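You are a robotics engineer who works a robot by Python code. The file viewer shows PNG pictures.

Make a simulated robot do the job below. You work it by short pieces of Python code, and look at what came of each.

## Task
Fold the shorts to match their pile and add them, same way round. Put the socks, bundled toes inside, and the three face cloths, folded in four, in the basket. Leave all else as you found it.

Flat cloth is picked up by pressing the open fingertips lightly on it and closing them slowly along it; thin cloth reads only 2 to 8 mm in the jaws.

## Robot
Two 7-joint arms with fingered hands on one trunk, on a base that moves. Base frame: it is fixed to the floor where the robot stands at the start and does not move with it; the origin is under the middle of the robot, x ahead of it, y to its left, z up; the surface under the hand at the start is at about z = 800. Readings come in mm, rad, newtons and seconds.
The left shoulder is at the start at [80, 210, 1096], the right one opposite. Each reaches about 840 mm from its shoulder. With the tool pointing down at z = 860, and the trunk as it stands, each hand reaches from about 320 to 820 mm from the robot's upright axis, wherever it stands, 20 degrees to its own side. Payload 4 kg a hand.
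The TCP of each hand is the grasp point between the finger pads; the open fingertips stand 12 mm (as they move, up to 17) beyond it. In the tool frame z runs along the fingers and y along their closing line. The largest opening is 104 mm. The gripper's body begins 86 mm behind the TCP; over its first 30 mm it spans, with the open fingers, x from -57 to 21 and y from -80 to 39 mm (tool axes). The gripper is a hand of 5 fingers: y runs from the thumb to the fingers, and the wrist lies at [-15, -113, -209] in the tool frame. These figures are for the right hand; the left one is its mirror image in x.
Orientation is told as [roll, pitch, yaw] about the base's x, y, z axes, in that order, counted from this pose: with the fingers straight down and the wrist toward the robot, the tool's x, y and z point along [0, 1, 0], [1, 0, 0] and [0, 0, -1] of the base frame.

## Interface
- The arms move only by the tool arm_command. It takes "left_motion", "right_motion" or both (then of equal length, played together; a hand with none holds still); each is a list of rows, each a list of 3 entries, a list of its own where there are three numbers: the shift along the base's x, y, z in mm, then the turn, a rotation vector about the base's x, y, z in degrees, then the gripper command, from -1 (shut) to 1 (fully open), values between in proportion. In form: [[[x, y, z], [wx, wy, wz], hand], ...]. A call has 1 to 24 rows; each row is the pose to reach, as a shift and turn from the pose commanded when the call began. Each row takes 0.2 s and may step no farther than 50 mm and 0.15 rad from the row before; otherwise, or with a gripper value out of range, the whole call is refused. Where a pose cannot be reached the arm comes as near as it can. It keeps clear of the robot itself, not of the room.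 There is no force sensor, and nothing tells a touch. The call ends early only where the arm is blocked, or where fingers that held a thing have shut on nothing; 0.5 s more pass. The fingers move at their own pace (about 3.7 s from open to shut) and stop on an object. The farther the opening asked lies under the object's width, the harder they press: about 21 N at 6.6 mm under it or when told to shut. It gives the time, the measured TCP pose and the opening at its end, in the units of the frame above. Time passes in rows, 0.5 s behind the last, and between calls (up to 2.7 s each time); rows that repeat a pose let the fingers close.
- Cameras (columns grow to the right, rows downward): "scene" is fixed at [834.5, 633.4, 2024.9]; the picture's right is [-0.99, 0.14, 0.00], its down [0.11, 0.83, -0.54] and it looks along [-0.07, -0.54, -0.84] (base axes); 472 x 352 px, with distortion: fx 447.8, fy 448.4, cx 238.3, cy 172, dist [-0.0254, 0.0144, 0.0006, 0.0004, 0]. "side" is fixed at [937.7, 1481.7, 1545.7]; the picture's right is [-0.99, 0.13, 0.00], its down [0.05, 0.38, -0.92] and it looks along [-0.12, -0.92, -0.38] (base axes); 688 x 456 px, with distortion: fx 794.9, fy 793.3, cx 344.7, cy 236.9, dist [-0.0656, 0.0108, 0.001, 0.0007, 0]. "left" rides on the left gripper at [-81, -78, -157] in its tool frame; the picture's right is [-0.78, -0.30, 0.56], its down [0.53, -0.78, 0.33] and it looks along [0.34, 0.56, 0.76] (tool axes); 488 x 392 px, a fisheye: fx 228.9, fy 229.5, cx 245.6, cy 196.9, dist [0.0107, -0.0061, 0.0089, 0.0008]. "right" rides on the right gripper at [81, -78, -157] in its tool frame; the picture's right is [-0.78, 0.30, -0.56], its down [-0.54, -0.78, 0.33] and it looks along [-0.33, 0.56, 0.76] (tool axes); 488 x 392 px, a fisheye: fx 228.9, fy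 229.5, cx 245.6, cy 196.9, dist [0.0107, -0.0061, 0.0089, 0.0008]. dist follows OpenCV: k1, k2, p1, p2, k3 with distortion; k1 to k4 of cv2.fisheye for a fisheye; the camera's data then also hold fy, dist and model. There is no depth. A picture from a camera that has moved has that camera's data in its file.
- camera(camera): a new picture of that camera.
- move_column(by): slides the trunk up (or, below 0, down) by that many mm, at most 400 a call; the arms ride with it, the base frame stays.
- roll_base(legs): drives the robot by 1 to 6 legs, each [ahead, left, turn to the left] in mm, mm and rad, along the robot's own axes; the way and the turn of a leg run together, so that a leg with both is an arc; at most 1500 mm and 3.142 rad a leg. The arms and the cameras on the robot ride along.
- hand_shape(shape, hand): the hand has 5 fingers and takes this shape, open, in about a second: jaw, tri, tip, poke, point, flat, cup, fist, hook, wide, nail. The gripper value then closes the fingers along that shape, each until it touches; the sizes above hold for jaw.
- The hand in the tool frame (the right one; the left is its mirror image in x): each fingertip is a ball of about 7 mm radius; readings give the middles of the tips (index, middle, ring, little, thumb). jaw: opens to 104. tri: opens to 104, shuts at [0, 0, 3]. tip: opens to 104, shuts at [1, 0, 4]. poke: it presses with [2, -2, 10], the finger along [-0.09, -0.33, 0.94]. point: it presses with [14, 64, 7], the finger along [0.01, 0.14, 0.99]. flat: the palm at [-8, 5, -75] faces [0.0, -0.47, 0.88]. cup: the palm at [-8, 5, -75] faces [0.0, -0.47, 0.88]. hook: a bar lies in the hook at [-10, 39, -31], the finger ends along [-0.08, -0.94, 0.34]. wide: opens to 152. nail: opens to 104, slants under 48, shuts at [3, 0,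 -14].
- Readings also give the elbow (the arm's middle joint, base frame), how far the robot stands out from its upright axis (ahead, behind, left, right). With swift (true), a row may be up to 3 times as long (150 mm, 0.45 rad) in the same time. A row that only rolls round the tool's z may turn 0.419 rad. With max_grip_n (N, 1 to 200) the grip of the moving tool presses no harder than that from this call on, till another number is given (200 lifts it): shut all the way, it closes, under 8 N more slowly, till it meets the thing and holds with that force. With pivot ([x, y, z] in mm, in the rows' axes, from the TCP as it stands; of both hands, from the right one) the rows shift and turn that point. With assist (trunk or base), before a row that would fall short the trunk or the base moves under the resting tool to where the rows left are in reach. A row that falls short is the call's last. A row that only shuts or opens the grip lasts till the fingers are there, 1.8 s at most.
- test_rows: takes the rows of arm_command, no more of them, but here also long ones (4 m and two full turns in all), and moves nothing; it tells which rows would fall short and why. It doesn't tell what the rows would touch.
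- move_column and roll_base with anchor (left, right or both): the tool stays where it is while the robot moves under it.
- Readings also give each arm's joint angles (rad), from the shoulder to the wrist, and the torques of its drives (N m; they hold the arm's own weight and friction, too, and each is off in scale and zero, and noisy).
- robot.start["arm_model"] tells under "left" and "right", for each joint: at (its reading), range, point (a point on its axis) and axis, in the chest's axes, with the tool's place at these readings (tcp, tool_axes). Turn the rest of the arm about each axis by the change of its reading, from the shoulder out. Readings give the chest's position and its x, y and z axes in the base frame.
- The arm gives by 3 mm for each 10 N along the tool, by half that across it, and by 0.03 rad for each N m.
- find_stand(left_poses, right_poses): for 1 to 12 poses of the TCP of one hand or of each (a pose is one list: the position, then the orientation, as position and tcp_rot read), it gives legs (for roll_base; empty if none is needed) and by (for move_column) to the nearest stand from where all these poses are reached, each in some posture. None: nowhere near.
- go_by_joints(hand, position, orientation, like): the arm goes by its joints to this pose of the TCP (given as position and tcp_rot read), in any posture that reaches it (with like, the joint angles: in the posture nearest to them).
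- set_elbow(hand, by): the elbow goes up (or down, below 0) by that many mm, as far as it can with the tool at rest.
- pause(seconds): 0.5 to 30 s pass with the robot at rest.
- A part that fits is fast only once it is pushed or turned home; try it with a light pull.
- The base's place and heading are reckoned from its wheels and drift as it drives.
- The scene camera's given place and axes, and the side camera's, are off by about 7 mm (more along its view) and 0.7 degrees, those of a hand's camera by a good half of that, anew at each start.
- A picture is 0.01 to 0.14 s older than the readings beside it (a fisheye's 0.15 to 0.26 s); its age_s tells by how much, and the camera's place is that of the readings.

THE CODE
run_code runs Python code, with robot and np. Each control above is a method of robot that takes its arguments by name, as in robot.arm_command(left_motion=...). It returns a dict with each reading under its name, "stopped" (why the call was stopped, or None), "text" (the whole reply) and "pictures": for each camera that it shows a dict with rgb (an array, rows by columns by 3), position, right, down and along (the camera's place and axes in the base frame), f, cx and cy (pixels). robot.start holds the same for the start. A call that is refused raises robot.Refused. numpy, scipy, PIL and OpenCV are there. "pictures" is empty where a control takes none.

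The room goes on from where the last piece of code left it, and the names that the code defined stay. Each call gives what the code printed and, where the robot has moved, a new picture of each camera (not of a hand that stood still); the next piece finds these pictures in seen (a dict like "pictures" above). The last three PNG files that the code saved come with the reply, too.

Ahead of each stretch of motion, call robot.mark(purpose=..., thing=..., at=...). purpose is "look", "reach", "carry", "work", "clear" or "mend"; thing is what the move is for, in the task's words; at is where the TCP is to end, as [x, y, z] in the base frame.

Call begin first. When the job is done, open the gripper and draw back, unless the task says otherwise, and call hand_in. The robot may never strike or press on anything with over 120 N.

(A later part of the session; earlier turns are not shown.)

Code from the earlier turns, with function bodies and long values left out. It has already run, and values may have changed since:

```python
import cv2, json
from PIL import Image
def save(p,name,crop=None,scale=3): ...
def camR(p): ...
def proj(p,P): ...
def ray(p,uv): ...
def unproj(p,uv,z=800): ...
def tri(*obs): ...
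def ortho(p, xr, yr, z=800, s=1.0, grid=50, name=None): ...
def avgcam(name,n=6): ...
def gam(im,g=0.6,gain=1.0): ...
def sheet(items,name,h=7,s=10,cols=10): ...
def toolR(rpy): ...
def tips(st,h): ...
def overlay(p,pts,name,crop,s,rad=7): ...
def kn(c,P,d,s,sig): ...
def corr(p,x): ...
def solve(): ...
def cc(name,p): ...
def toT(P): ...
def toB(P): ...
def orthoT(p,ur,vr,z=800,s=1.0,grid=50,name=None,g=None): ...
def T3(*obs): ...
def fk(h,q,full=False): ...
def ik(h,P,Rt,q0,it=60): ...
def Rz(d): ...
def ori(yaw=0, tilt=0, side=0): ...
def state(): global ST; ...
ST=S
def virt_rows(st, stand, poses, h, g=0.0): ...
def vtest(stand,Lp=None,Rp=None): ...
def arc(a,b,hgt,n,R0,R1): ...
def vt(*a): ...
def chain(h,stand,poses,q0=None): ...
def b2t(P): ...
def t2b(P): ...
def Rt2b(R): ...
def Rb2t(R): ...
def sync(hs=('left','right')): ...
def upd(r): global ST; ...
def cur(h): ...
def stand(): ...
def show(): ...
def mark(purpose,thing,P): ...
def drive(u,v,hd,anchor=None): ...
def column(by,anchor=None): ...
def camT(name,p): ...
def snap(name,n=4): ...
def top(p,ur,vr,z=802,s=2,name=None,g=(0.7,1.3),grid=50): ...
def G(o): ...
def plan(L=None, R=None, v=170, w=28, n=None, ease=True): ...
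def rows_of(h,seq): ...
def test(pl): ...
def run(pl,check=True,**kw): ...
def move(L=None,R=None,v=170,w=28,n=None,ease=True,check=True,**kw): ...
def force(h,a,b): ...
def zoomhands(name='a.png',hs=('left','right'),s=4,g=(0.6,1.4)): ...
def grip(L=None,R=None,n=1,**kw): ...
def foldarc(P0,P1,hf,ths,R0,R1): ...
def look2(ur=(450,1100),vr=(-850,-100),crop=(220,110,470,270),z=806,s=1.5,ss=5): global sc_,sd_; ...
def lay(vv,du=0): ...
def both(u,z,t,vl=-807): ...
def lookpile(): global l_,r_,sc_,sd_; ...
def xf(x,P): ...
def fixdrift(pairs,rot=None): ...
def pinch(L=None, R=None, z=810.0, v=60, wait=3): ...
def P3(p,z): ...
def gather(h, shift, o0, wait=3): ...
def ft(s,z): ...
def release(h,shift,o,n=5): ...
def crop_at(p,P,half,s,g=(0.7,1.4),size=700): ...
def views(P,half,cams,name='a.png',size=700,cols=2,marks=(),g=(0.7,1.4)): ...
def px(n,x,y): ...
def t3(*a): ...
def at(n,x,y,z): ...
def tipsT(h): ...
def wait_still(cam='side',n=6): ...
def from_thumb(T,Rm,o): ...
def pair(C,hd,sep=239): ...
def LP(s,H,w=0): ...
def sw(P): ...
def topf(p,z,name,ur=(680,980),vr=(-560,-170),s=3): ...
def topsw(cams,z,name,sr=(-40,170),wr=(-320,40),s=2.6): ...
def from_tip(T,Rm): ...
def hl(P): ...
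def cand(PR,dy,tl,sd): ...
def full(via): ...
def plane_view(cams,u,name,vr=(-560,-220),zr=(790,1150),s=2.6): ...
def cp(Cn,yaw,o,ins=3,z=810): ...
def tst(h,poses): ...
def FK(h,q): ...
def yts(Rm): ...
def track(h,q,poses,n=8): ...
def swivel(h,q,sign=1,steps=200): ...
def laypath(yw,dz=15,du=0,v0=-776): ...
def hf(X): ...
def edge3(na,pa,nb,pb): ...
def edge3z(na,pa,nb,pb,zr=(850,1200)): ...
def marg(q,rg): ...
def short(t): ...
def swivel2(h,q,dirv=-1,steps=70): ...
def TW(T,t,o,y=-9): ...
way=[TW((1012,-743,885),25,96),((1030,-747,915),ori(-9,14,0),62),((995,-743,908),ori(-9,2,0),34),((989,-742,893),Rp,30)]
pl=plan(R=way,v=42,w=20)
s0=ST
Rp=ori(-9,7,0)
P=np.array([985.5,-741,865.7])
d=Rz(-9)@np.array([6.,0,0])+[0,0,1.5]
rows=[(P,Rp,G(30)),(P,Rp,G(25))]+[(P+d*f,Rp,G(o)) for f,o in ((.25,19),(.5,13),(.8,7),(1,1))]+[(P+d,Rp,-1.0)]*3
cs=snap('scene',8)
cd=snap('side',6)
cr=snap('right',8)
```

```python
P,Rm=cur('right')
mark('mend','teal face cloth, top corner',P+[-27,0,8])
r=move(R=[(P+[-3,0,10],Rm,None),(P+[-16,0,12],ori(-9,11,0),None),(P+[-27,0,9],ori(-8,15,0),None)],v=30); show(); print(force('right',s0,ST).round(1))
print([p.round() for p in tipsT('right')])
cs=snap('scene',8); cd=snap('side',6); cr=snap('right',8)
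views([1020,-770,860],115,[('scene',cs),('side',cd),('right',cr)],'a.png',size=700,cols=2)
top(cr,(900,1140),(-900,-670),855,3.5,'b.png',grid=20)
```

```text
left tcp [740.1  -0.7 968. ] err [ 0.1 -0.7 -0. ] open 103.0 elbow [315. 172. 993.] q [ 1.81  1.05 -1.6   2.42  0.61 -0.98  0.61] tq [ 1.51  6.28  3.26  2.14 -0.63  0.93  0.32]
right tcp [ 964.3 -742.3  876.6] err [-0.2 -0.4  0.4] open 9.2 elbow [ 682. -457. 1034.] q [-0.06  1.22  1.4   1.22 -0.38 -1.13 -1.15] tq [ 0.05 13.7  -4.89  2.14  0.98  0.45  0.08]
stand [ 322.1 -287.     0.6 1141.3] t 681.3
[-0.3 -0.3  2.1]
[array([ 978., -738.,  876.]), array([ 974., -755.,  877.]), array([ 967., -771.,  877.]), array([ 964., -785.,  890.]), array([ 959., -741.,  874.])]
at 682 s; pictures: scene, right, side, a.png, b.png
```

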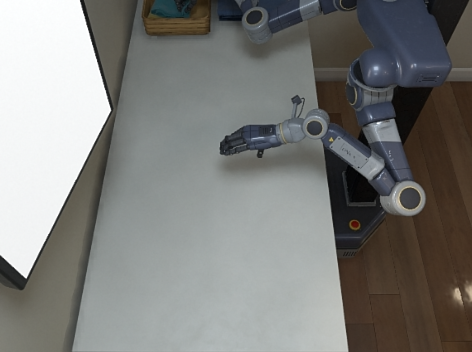

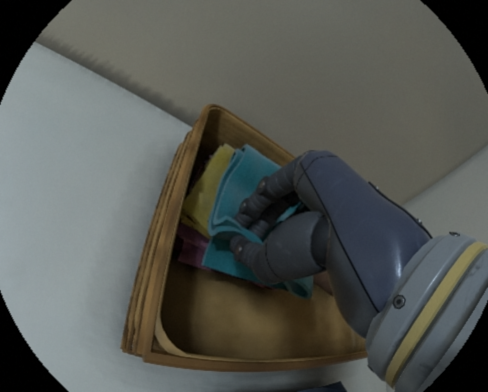

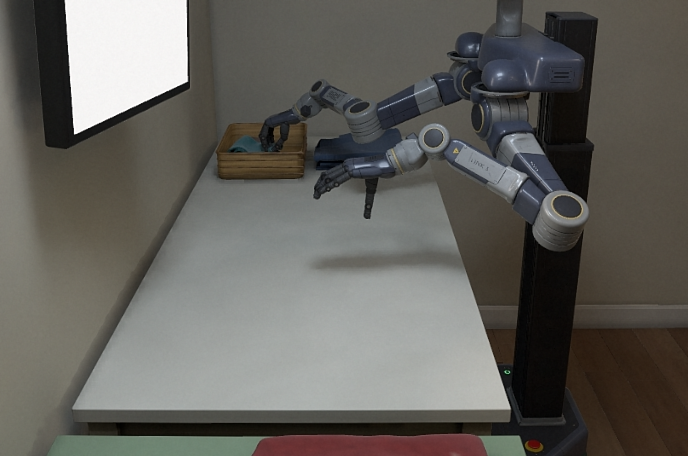

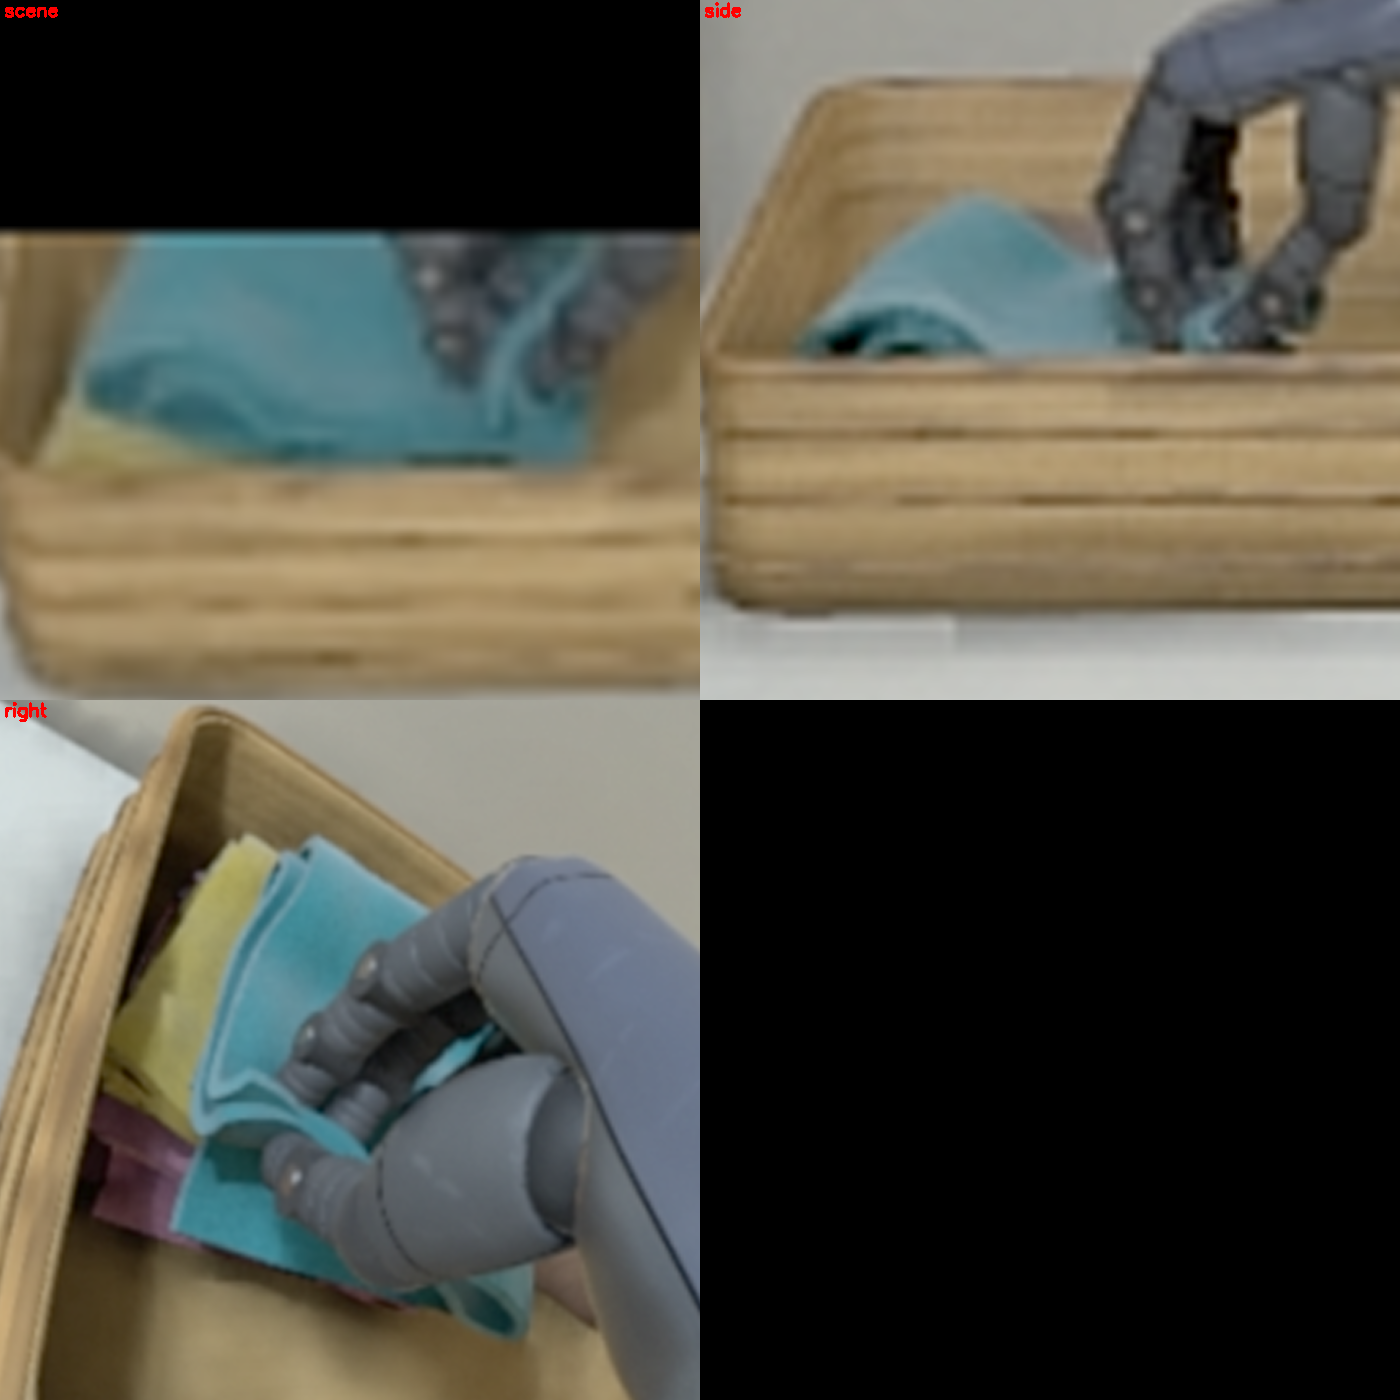

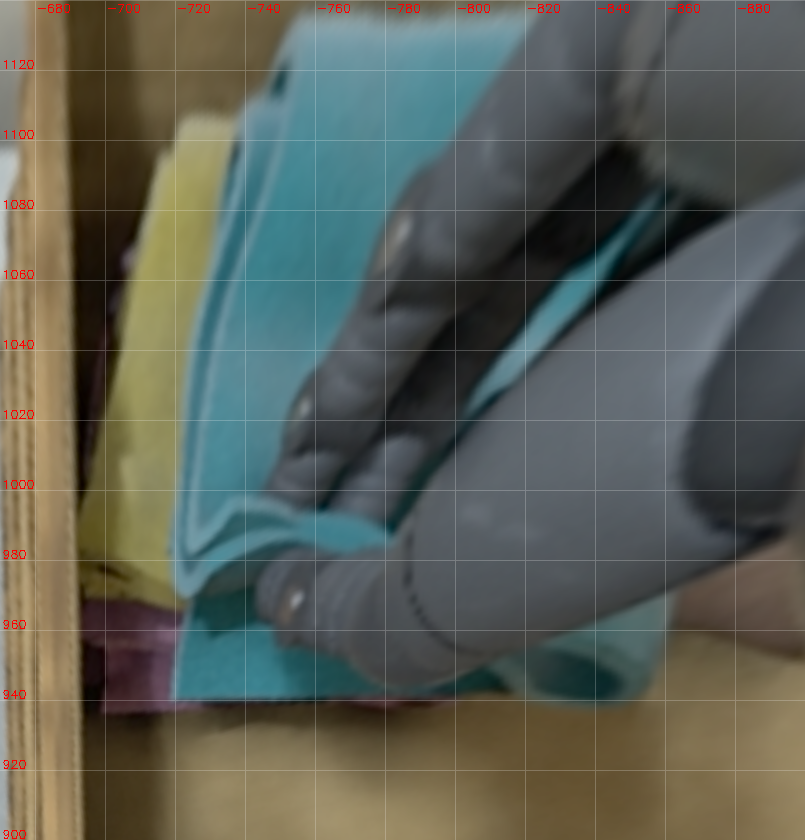

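```python
P,Rm=cur('right')
rows=[(P+[-2,0,-2],Rm,G(15)),(P+[-5,0,-2],Rm,G(21)),(P+[-8,1,0],Rm,G(27)),(P+[-11,1,3],Rm,G(33)),(P+[-15,2,10],Rm,G(38)),(P+[-18,2,24],ori(-8,13,0),G(44)),(P+[-21,2,46],ori(-8,9,0),G(50)),(P+[-24,2,70],ori(-8,5,0),G(56)),(P+[-25,2,82],ori(-8,3,0),G(61))]
pl={'right':rows}; print(test(pl))
mark('clear','teal face cloth',rows[-1][0])
r=run(pl,max_grip_n=200); show()
cs=snap('scene',8); cd=snap('side',6); cr=snap('right',8)
views([1020,-780,860],125,[('scene',cs),('side',cd),('right',cr)],'a.png',size=700,cols=2)
top(cr,(900,1140),(-900,-670),858,3.5,'b.png',grid=20)
```

```text
every row is in reach
left tcp [740.1  -0.8 968. ] err [ 0.1 -0.8 -0. ] open 103.0 elbow [315. 172. 993.] q [ 1.81  1.05 -1.6   2.42  0.61 -0.98  0.61] tq [ 1.7   6.61  2.94  2.4  -0.65  0.91  0.31]
right tcp [ 939.8 -740.1  958.2] err [ 0.4 -0.2 -0. ] open 59.7 elbow [ 698. -469. 1088.] q [-0.01  1.41  1.25  1.19 -0.73 -1.39 -0.95] tq [ 0.34 13.93 -4.59  2.11  0.87  0.72  0.04]
stand [ 322.1 -287.     0.6 1141.2] t 684.5
at 684 s; pictures: scene, right, side, a.png, b.png
```

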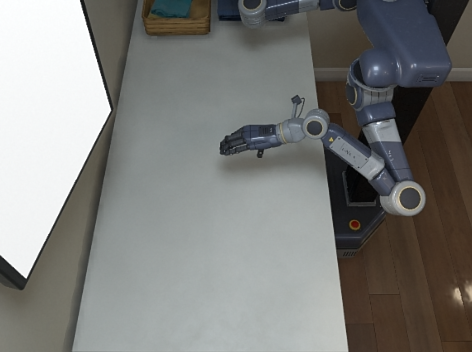

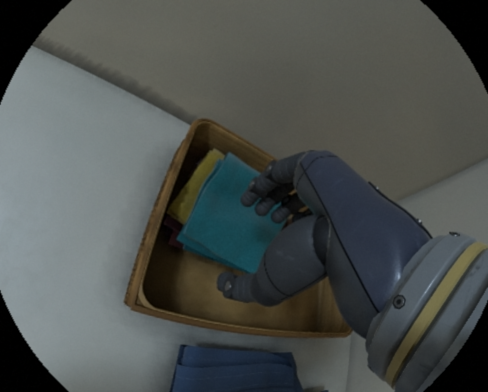

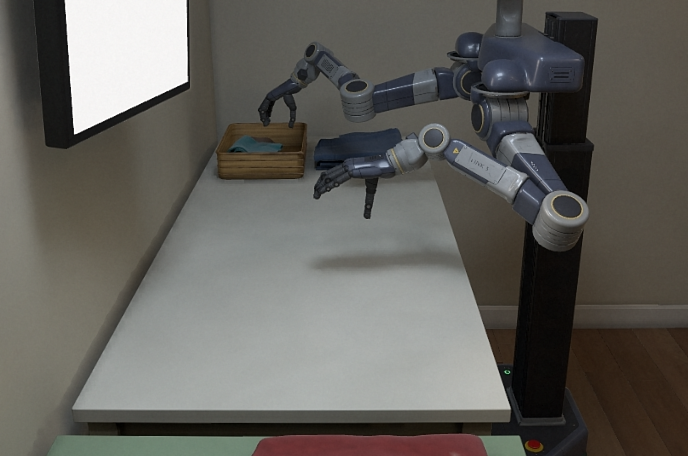

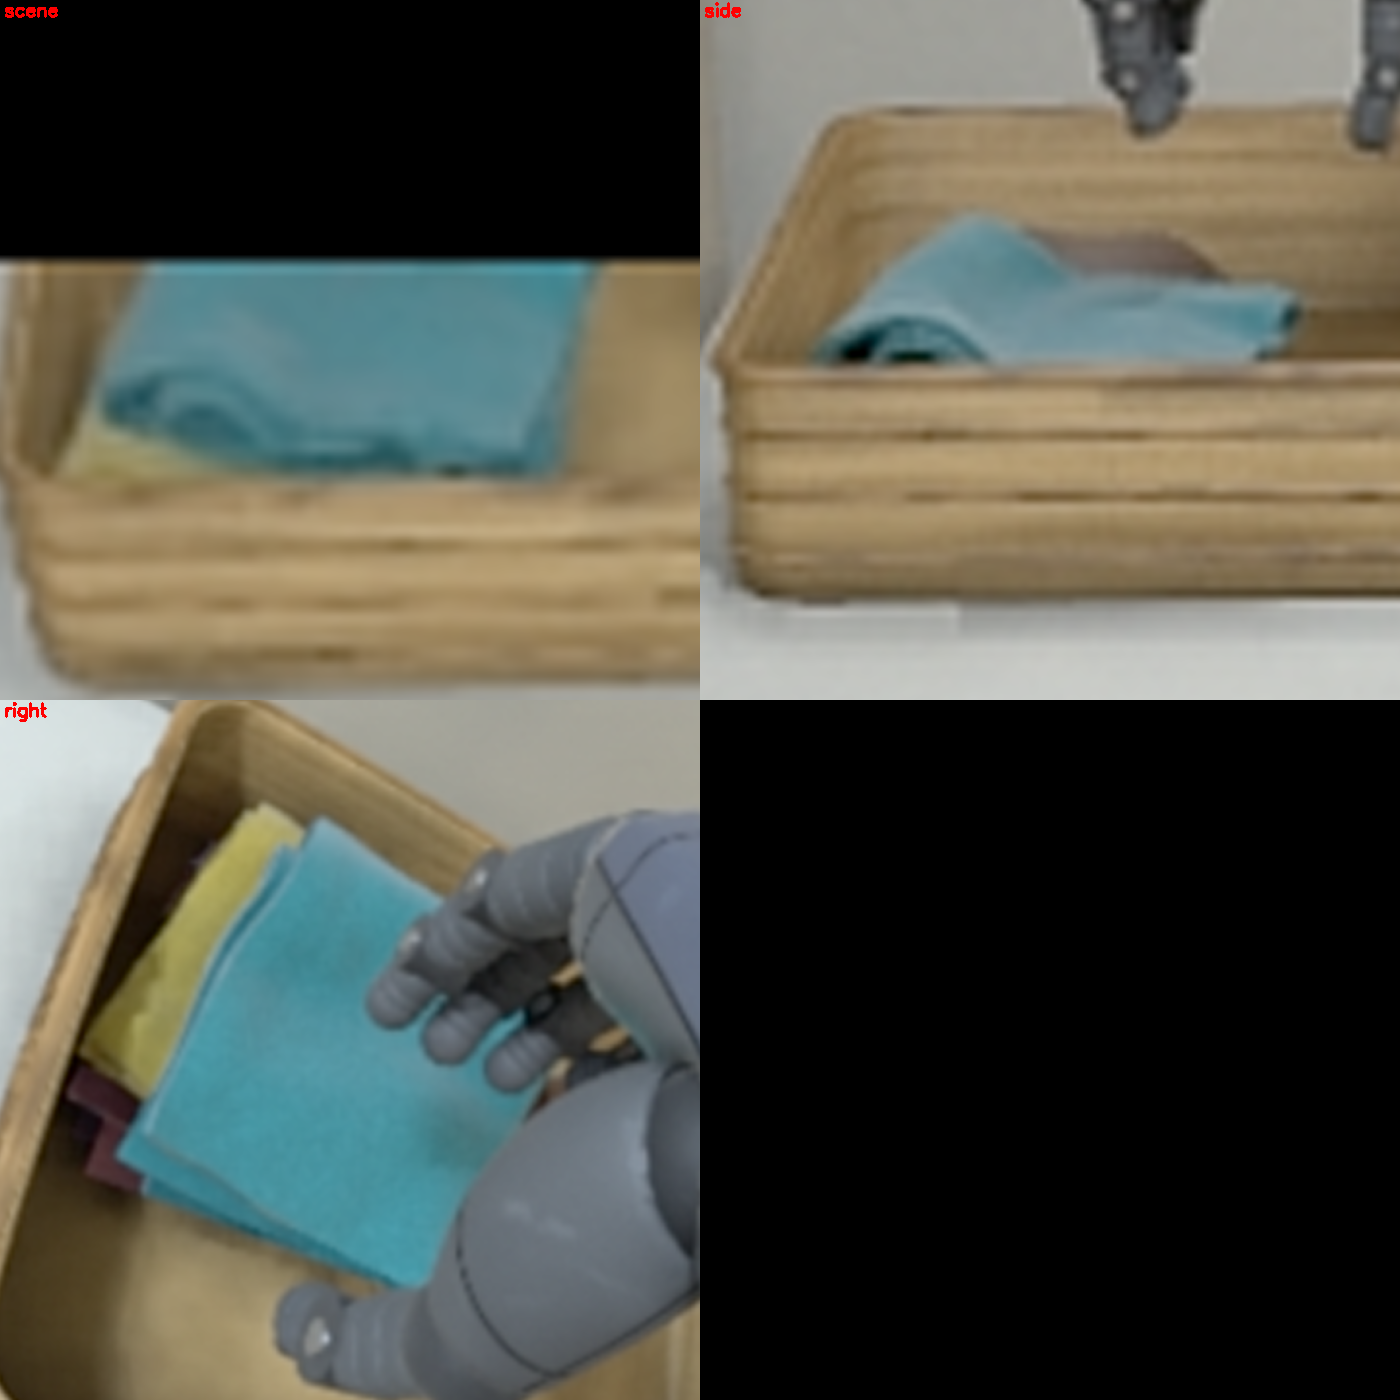

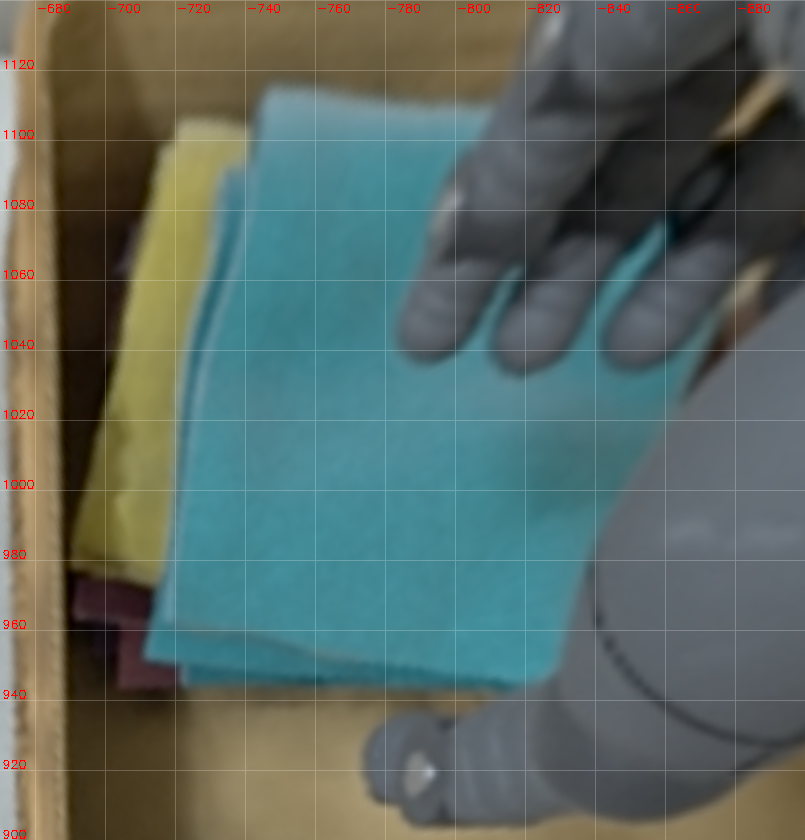

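```python
pl=plan(R=[((900,-690,1010),ori(-6,8,0),80),((830,-570,1030),ori(-2,18,0),100),((800,-500,1025),ori(0,22,0),104)],v=140,w=24)
print(test(pl))
mark('clear','teal face cloth',(800,-500,1025))
r=run(pl); show()
cs=snap('scene',8); cd=snap('side',8); cr=snap('right',8); cl=snap('left',6)
views([850,-850,840],300,[('scene',cs),('side',cd),('right',cr),('left',cl)],'a.png',size=750,cols=2)
```

```text
every row is in reach
left tcp [739.8   0.3 968. ] err [-0.2  0.3 -0. ] open 103.0 elbow [315. 172. 994.] q [ 1.81  1.05 -1.6   2.42  0.61 -0.98  0.61] tq [ 1.37  6.56  3.04  2.26 -0.61  0.92  0.31]
right tcp [ 800.3 -500.4 1025. ] err [ 0.3 -0.4  0. ] open 100.7 elbow [ 552. -252. 1046.] q [-0.95  1.26  1.23  2.28 -0.59 -1.56 -1.03] tq [ 0.83  8.03 -4.21  0.34  1.25  0.59  0.04]
stand [ 322.1 -287.     0.6 1142.3] t 687.9
at 688 s; pictures: scene, right, side, a.png
```

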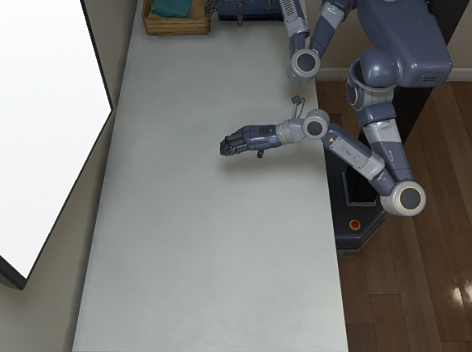

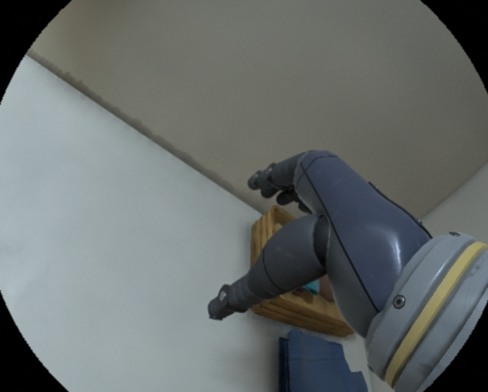

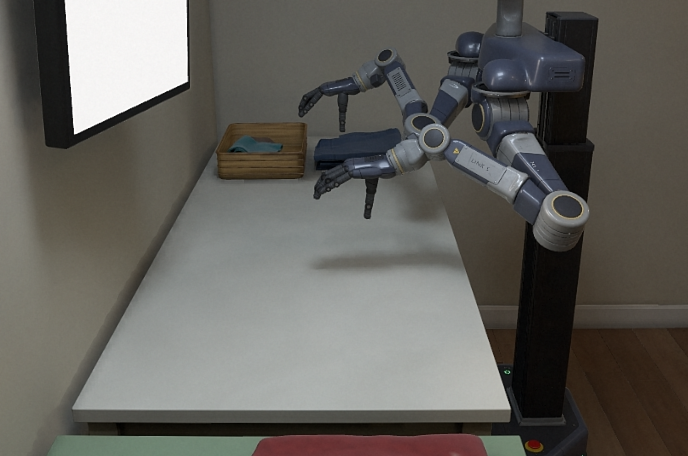

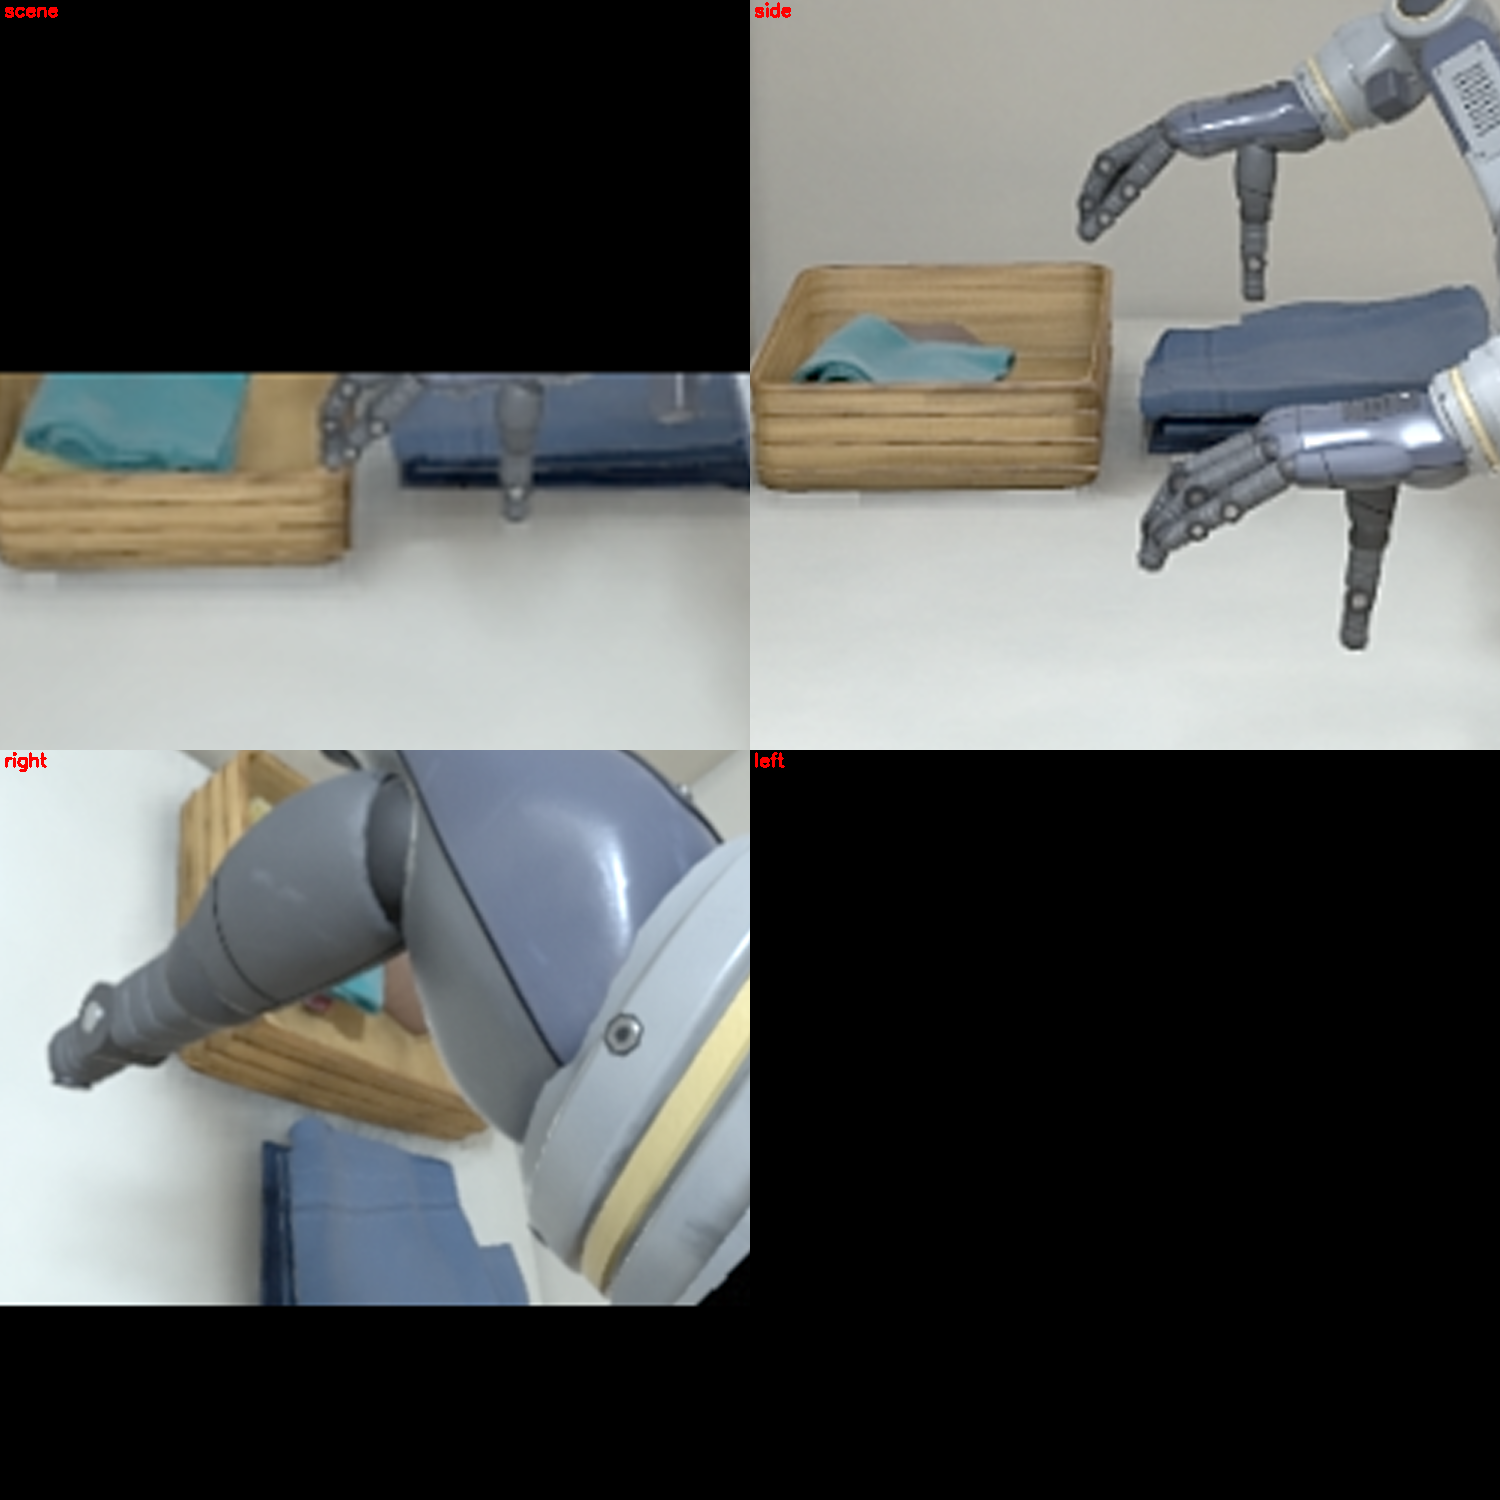

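```python
s_=robot.start['pictures']
a=np.hstack([s_['side']['rgb'],np.clip(cd['rgb'],0,255).astype(np.uint8)])
b=np.hstack([s_['scene']['rgb'],np.clip(cs['rgb'],0,255).astype(np.uint8)])
Image.fromarray(np.vstack([a,cv2.resize(b,(a.shape[1],int(b.shape[0]*a.shape[1]/b.shape[1])))])).save('a.png')
c=np.vstack([cv2.resize(np.ascontiguousarray(x[105:195,200:430]),None,fx=5,fy=5,interpolation=cv2.INTER_CUBIC) for x in (s_['side']['rgb'],np.clip(cd['rgb'],0,255).astype(np.uint8))])
Image.fromarray(c).save('b.png')
```

```text
at 688 s; pictures: a.png, b.png
```

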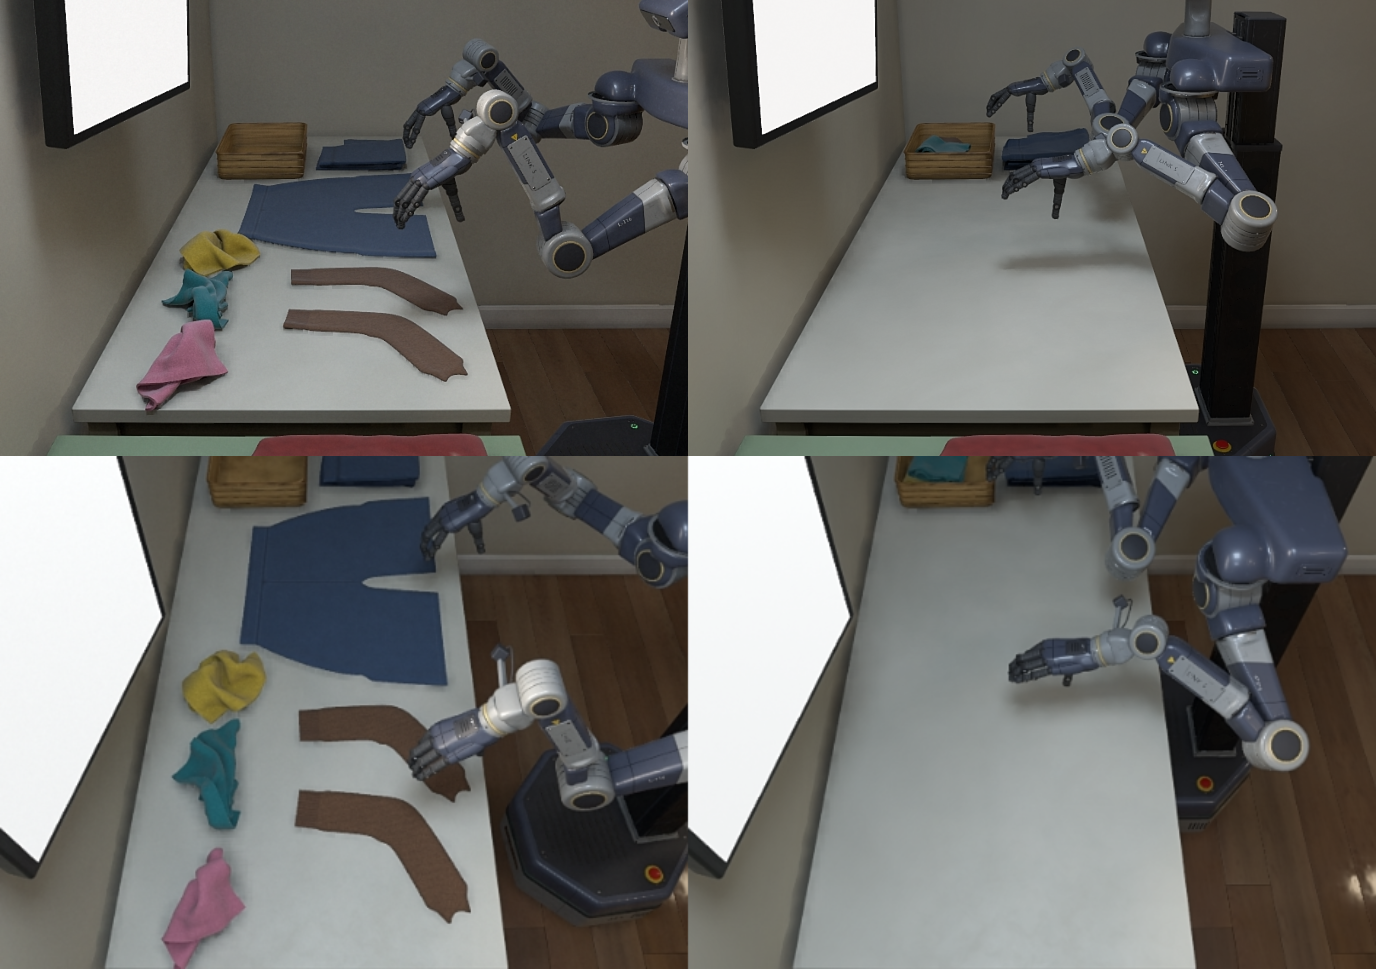

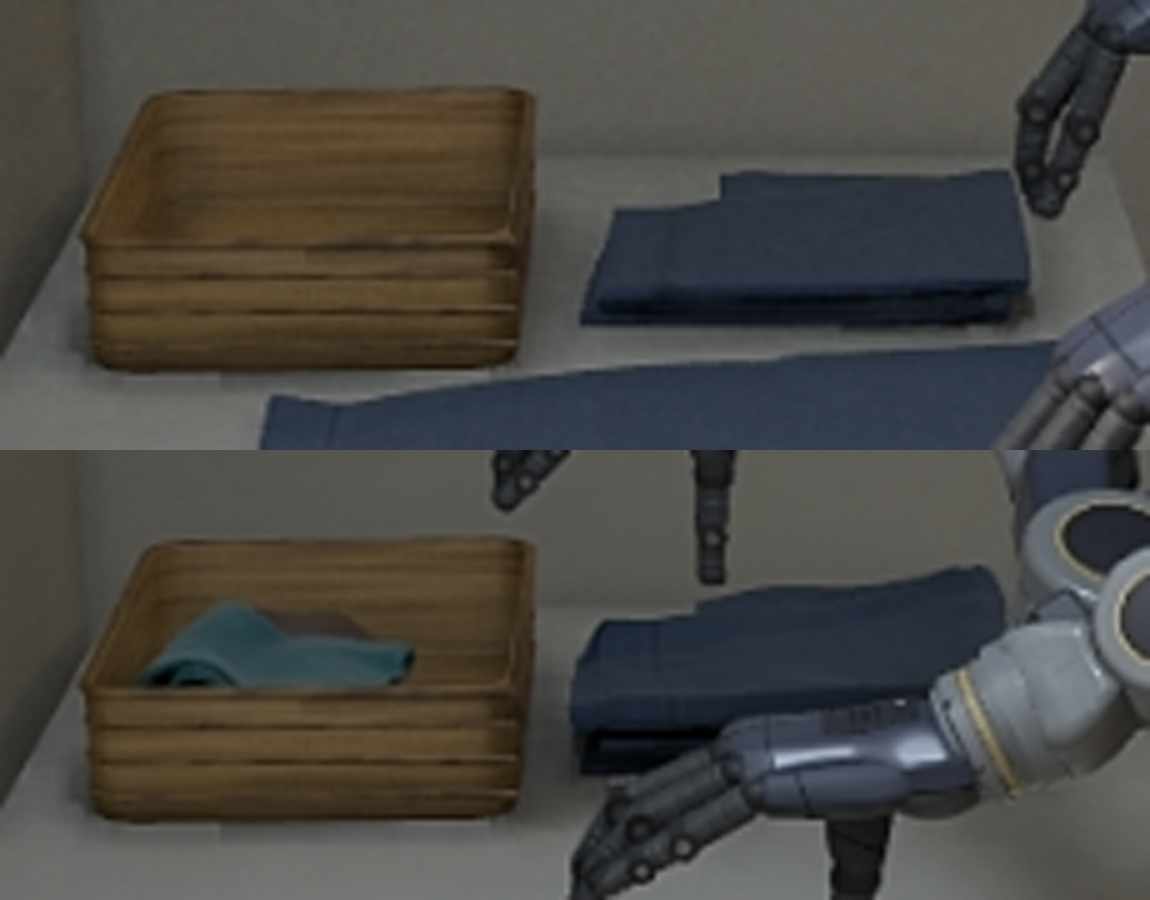

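Request:
hand_in()

```text
Handed in.
```

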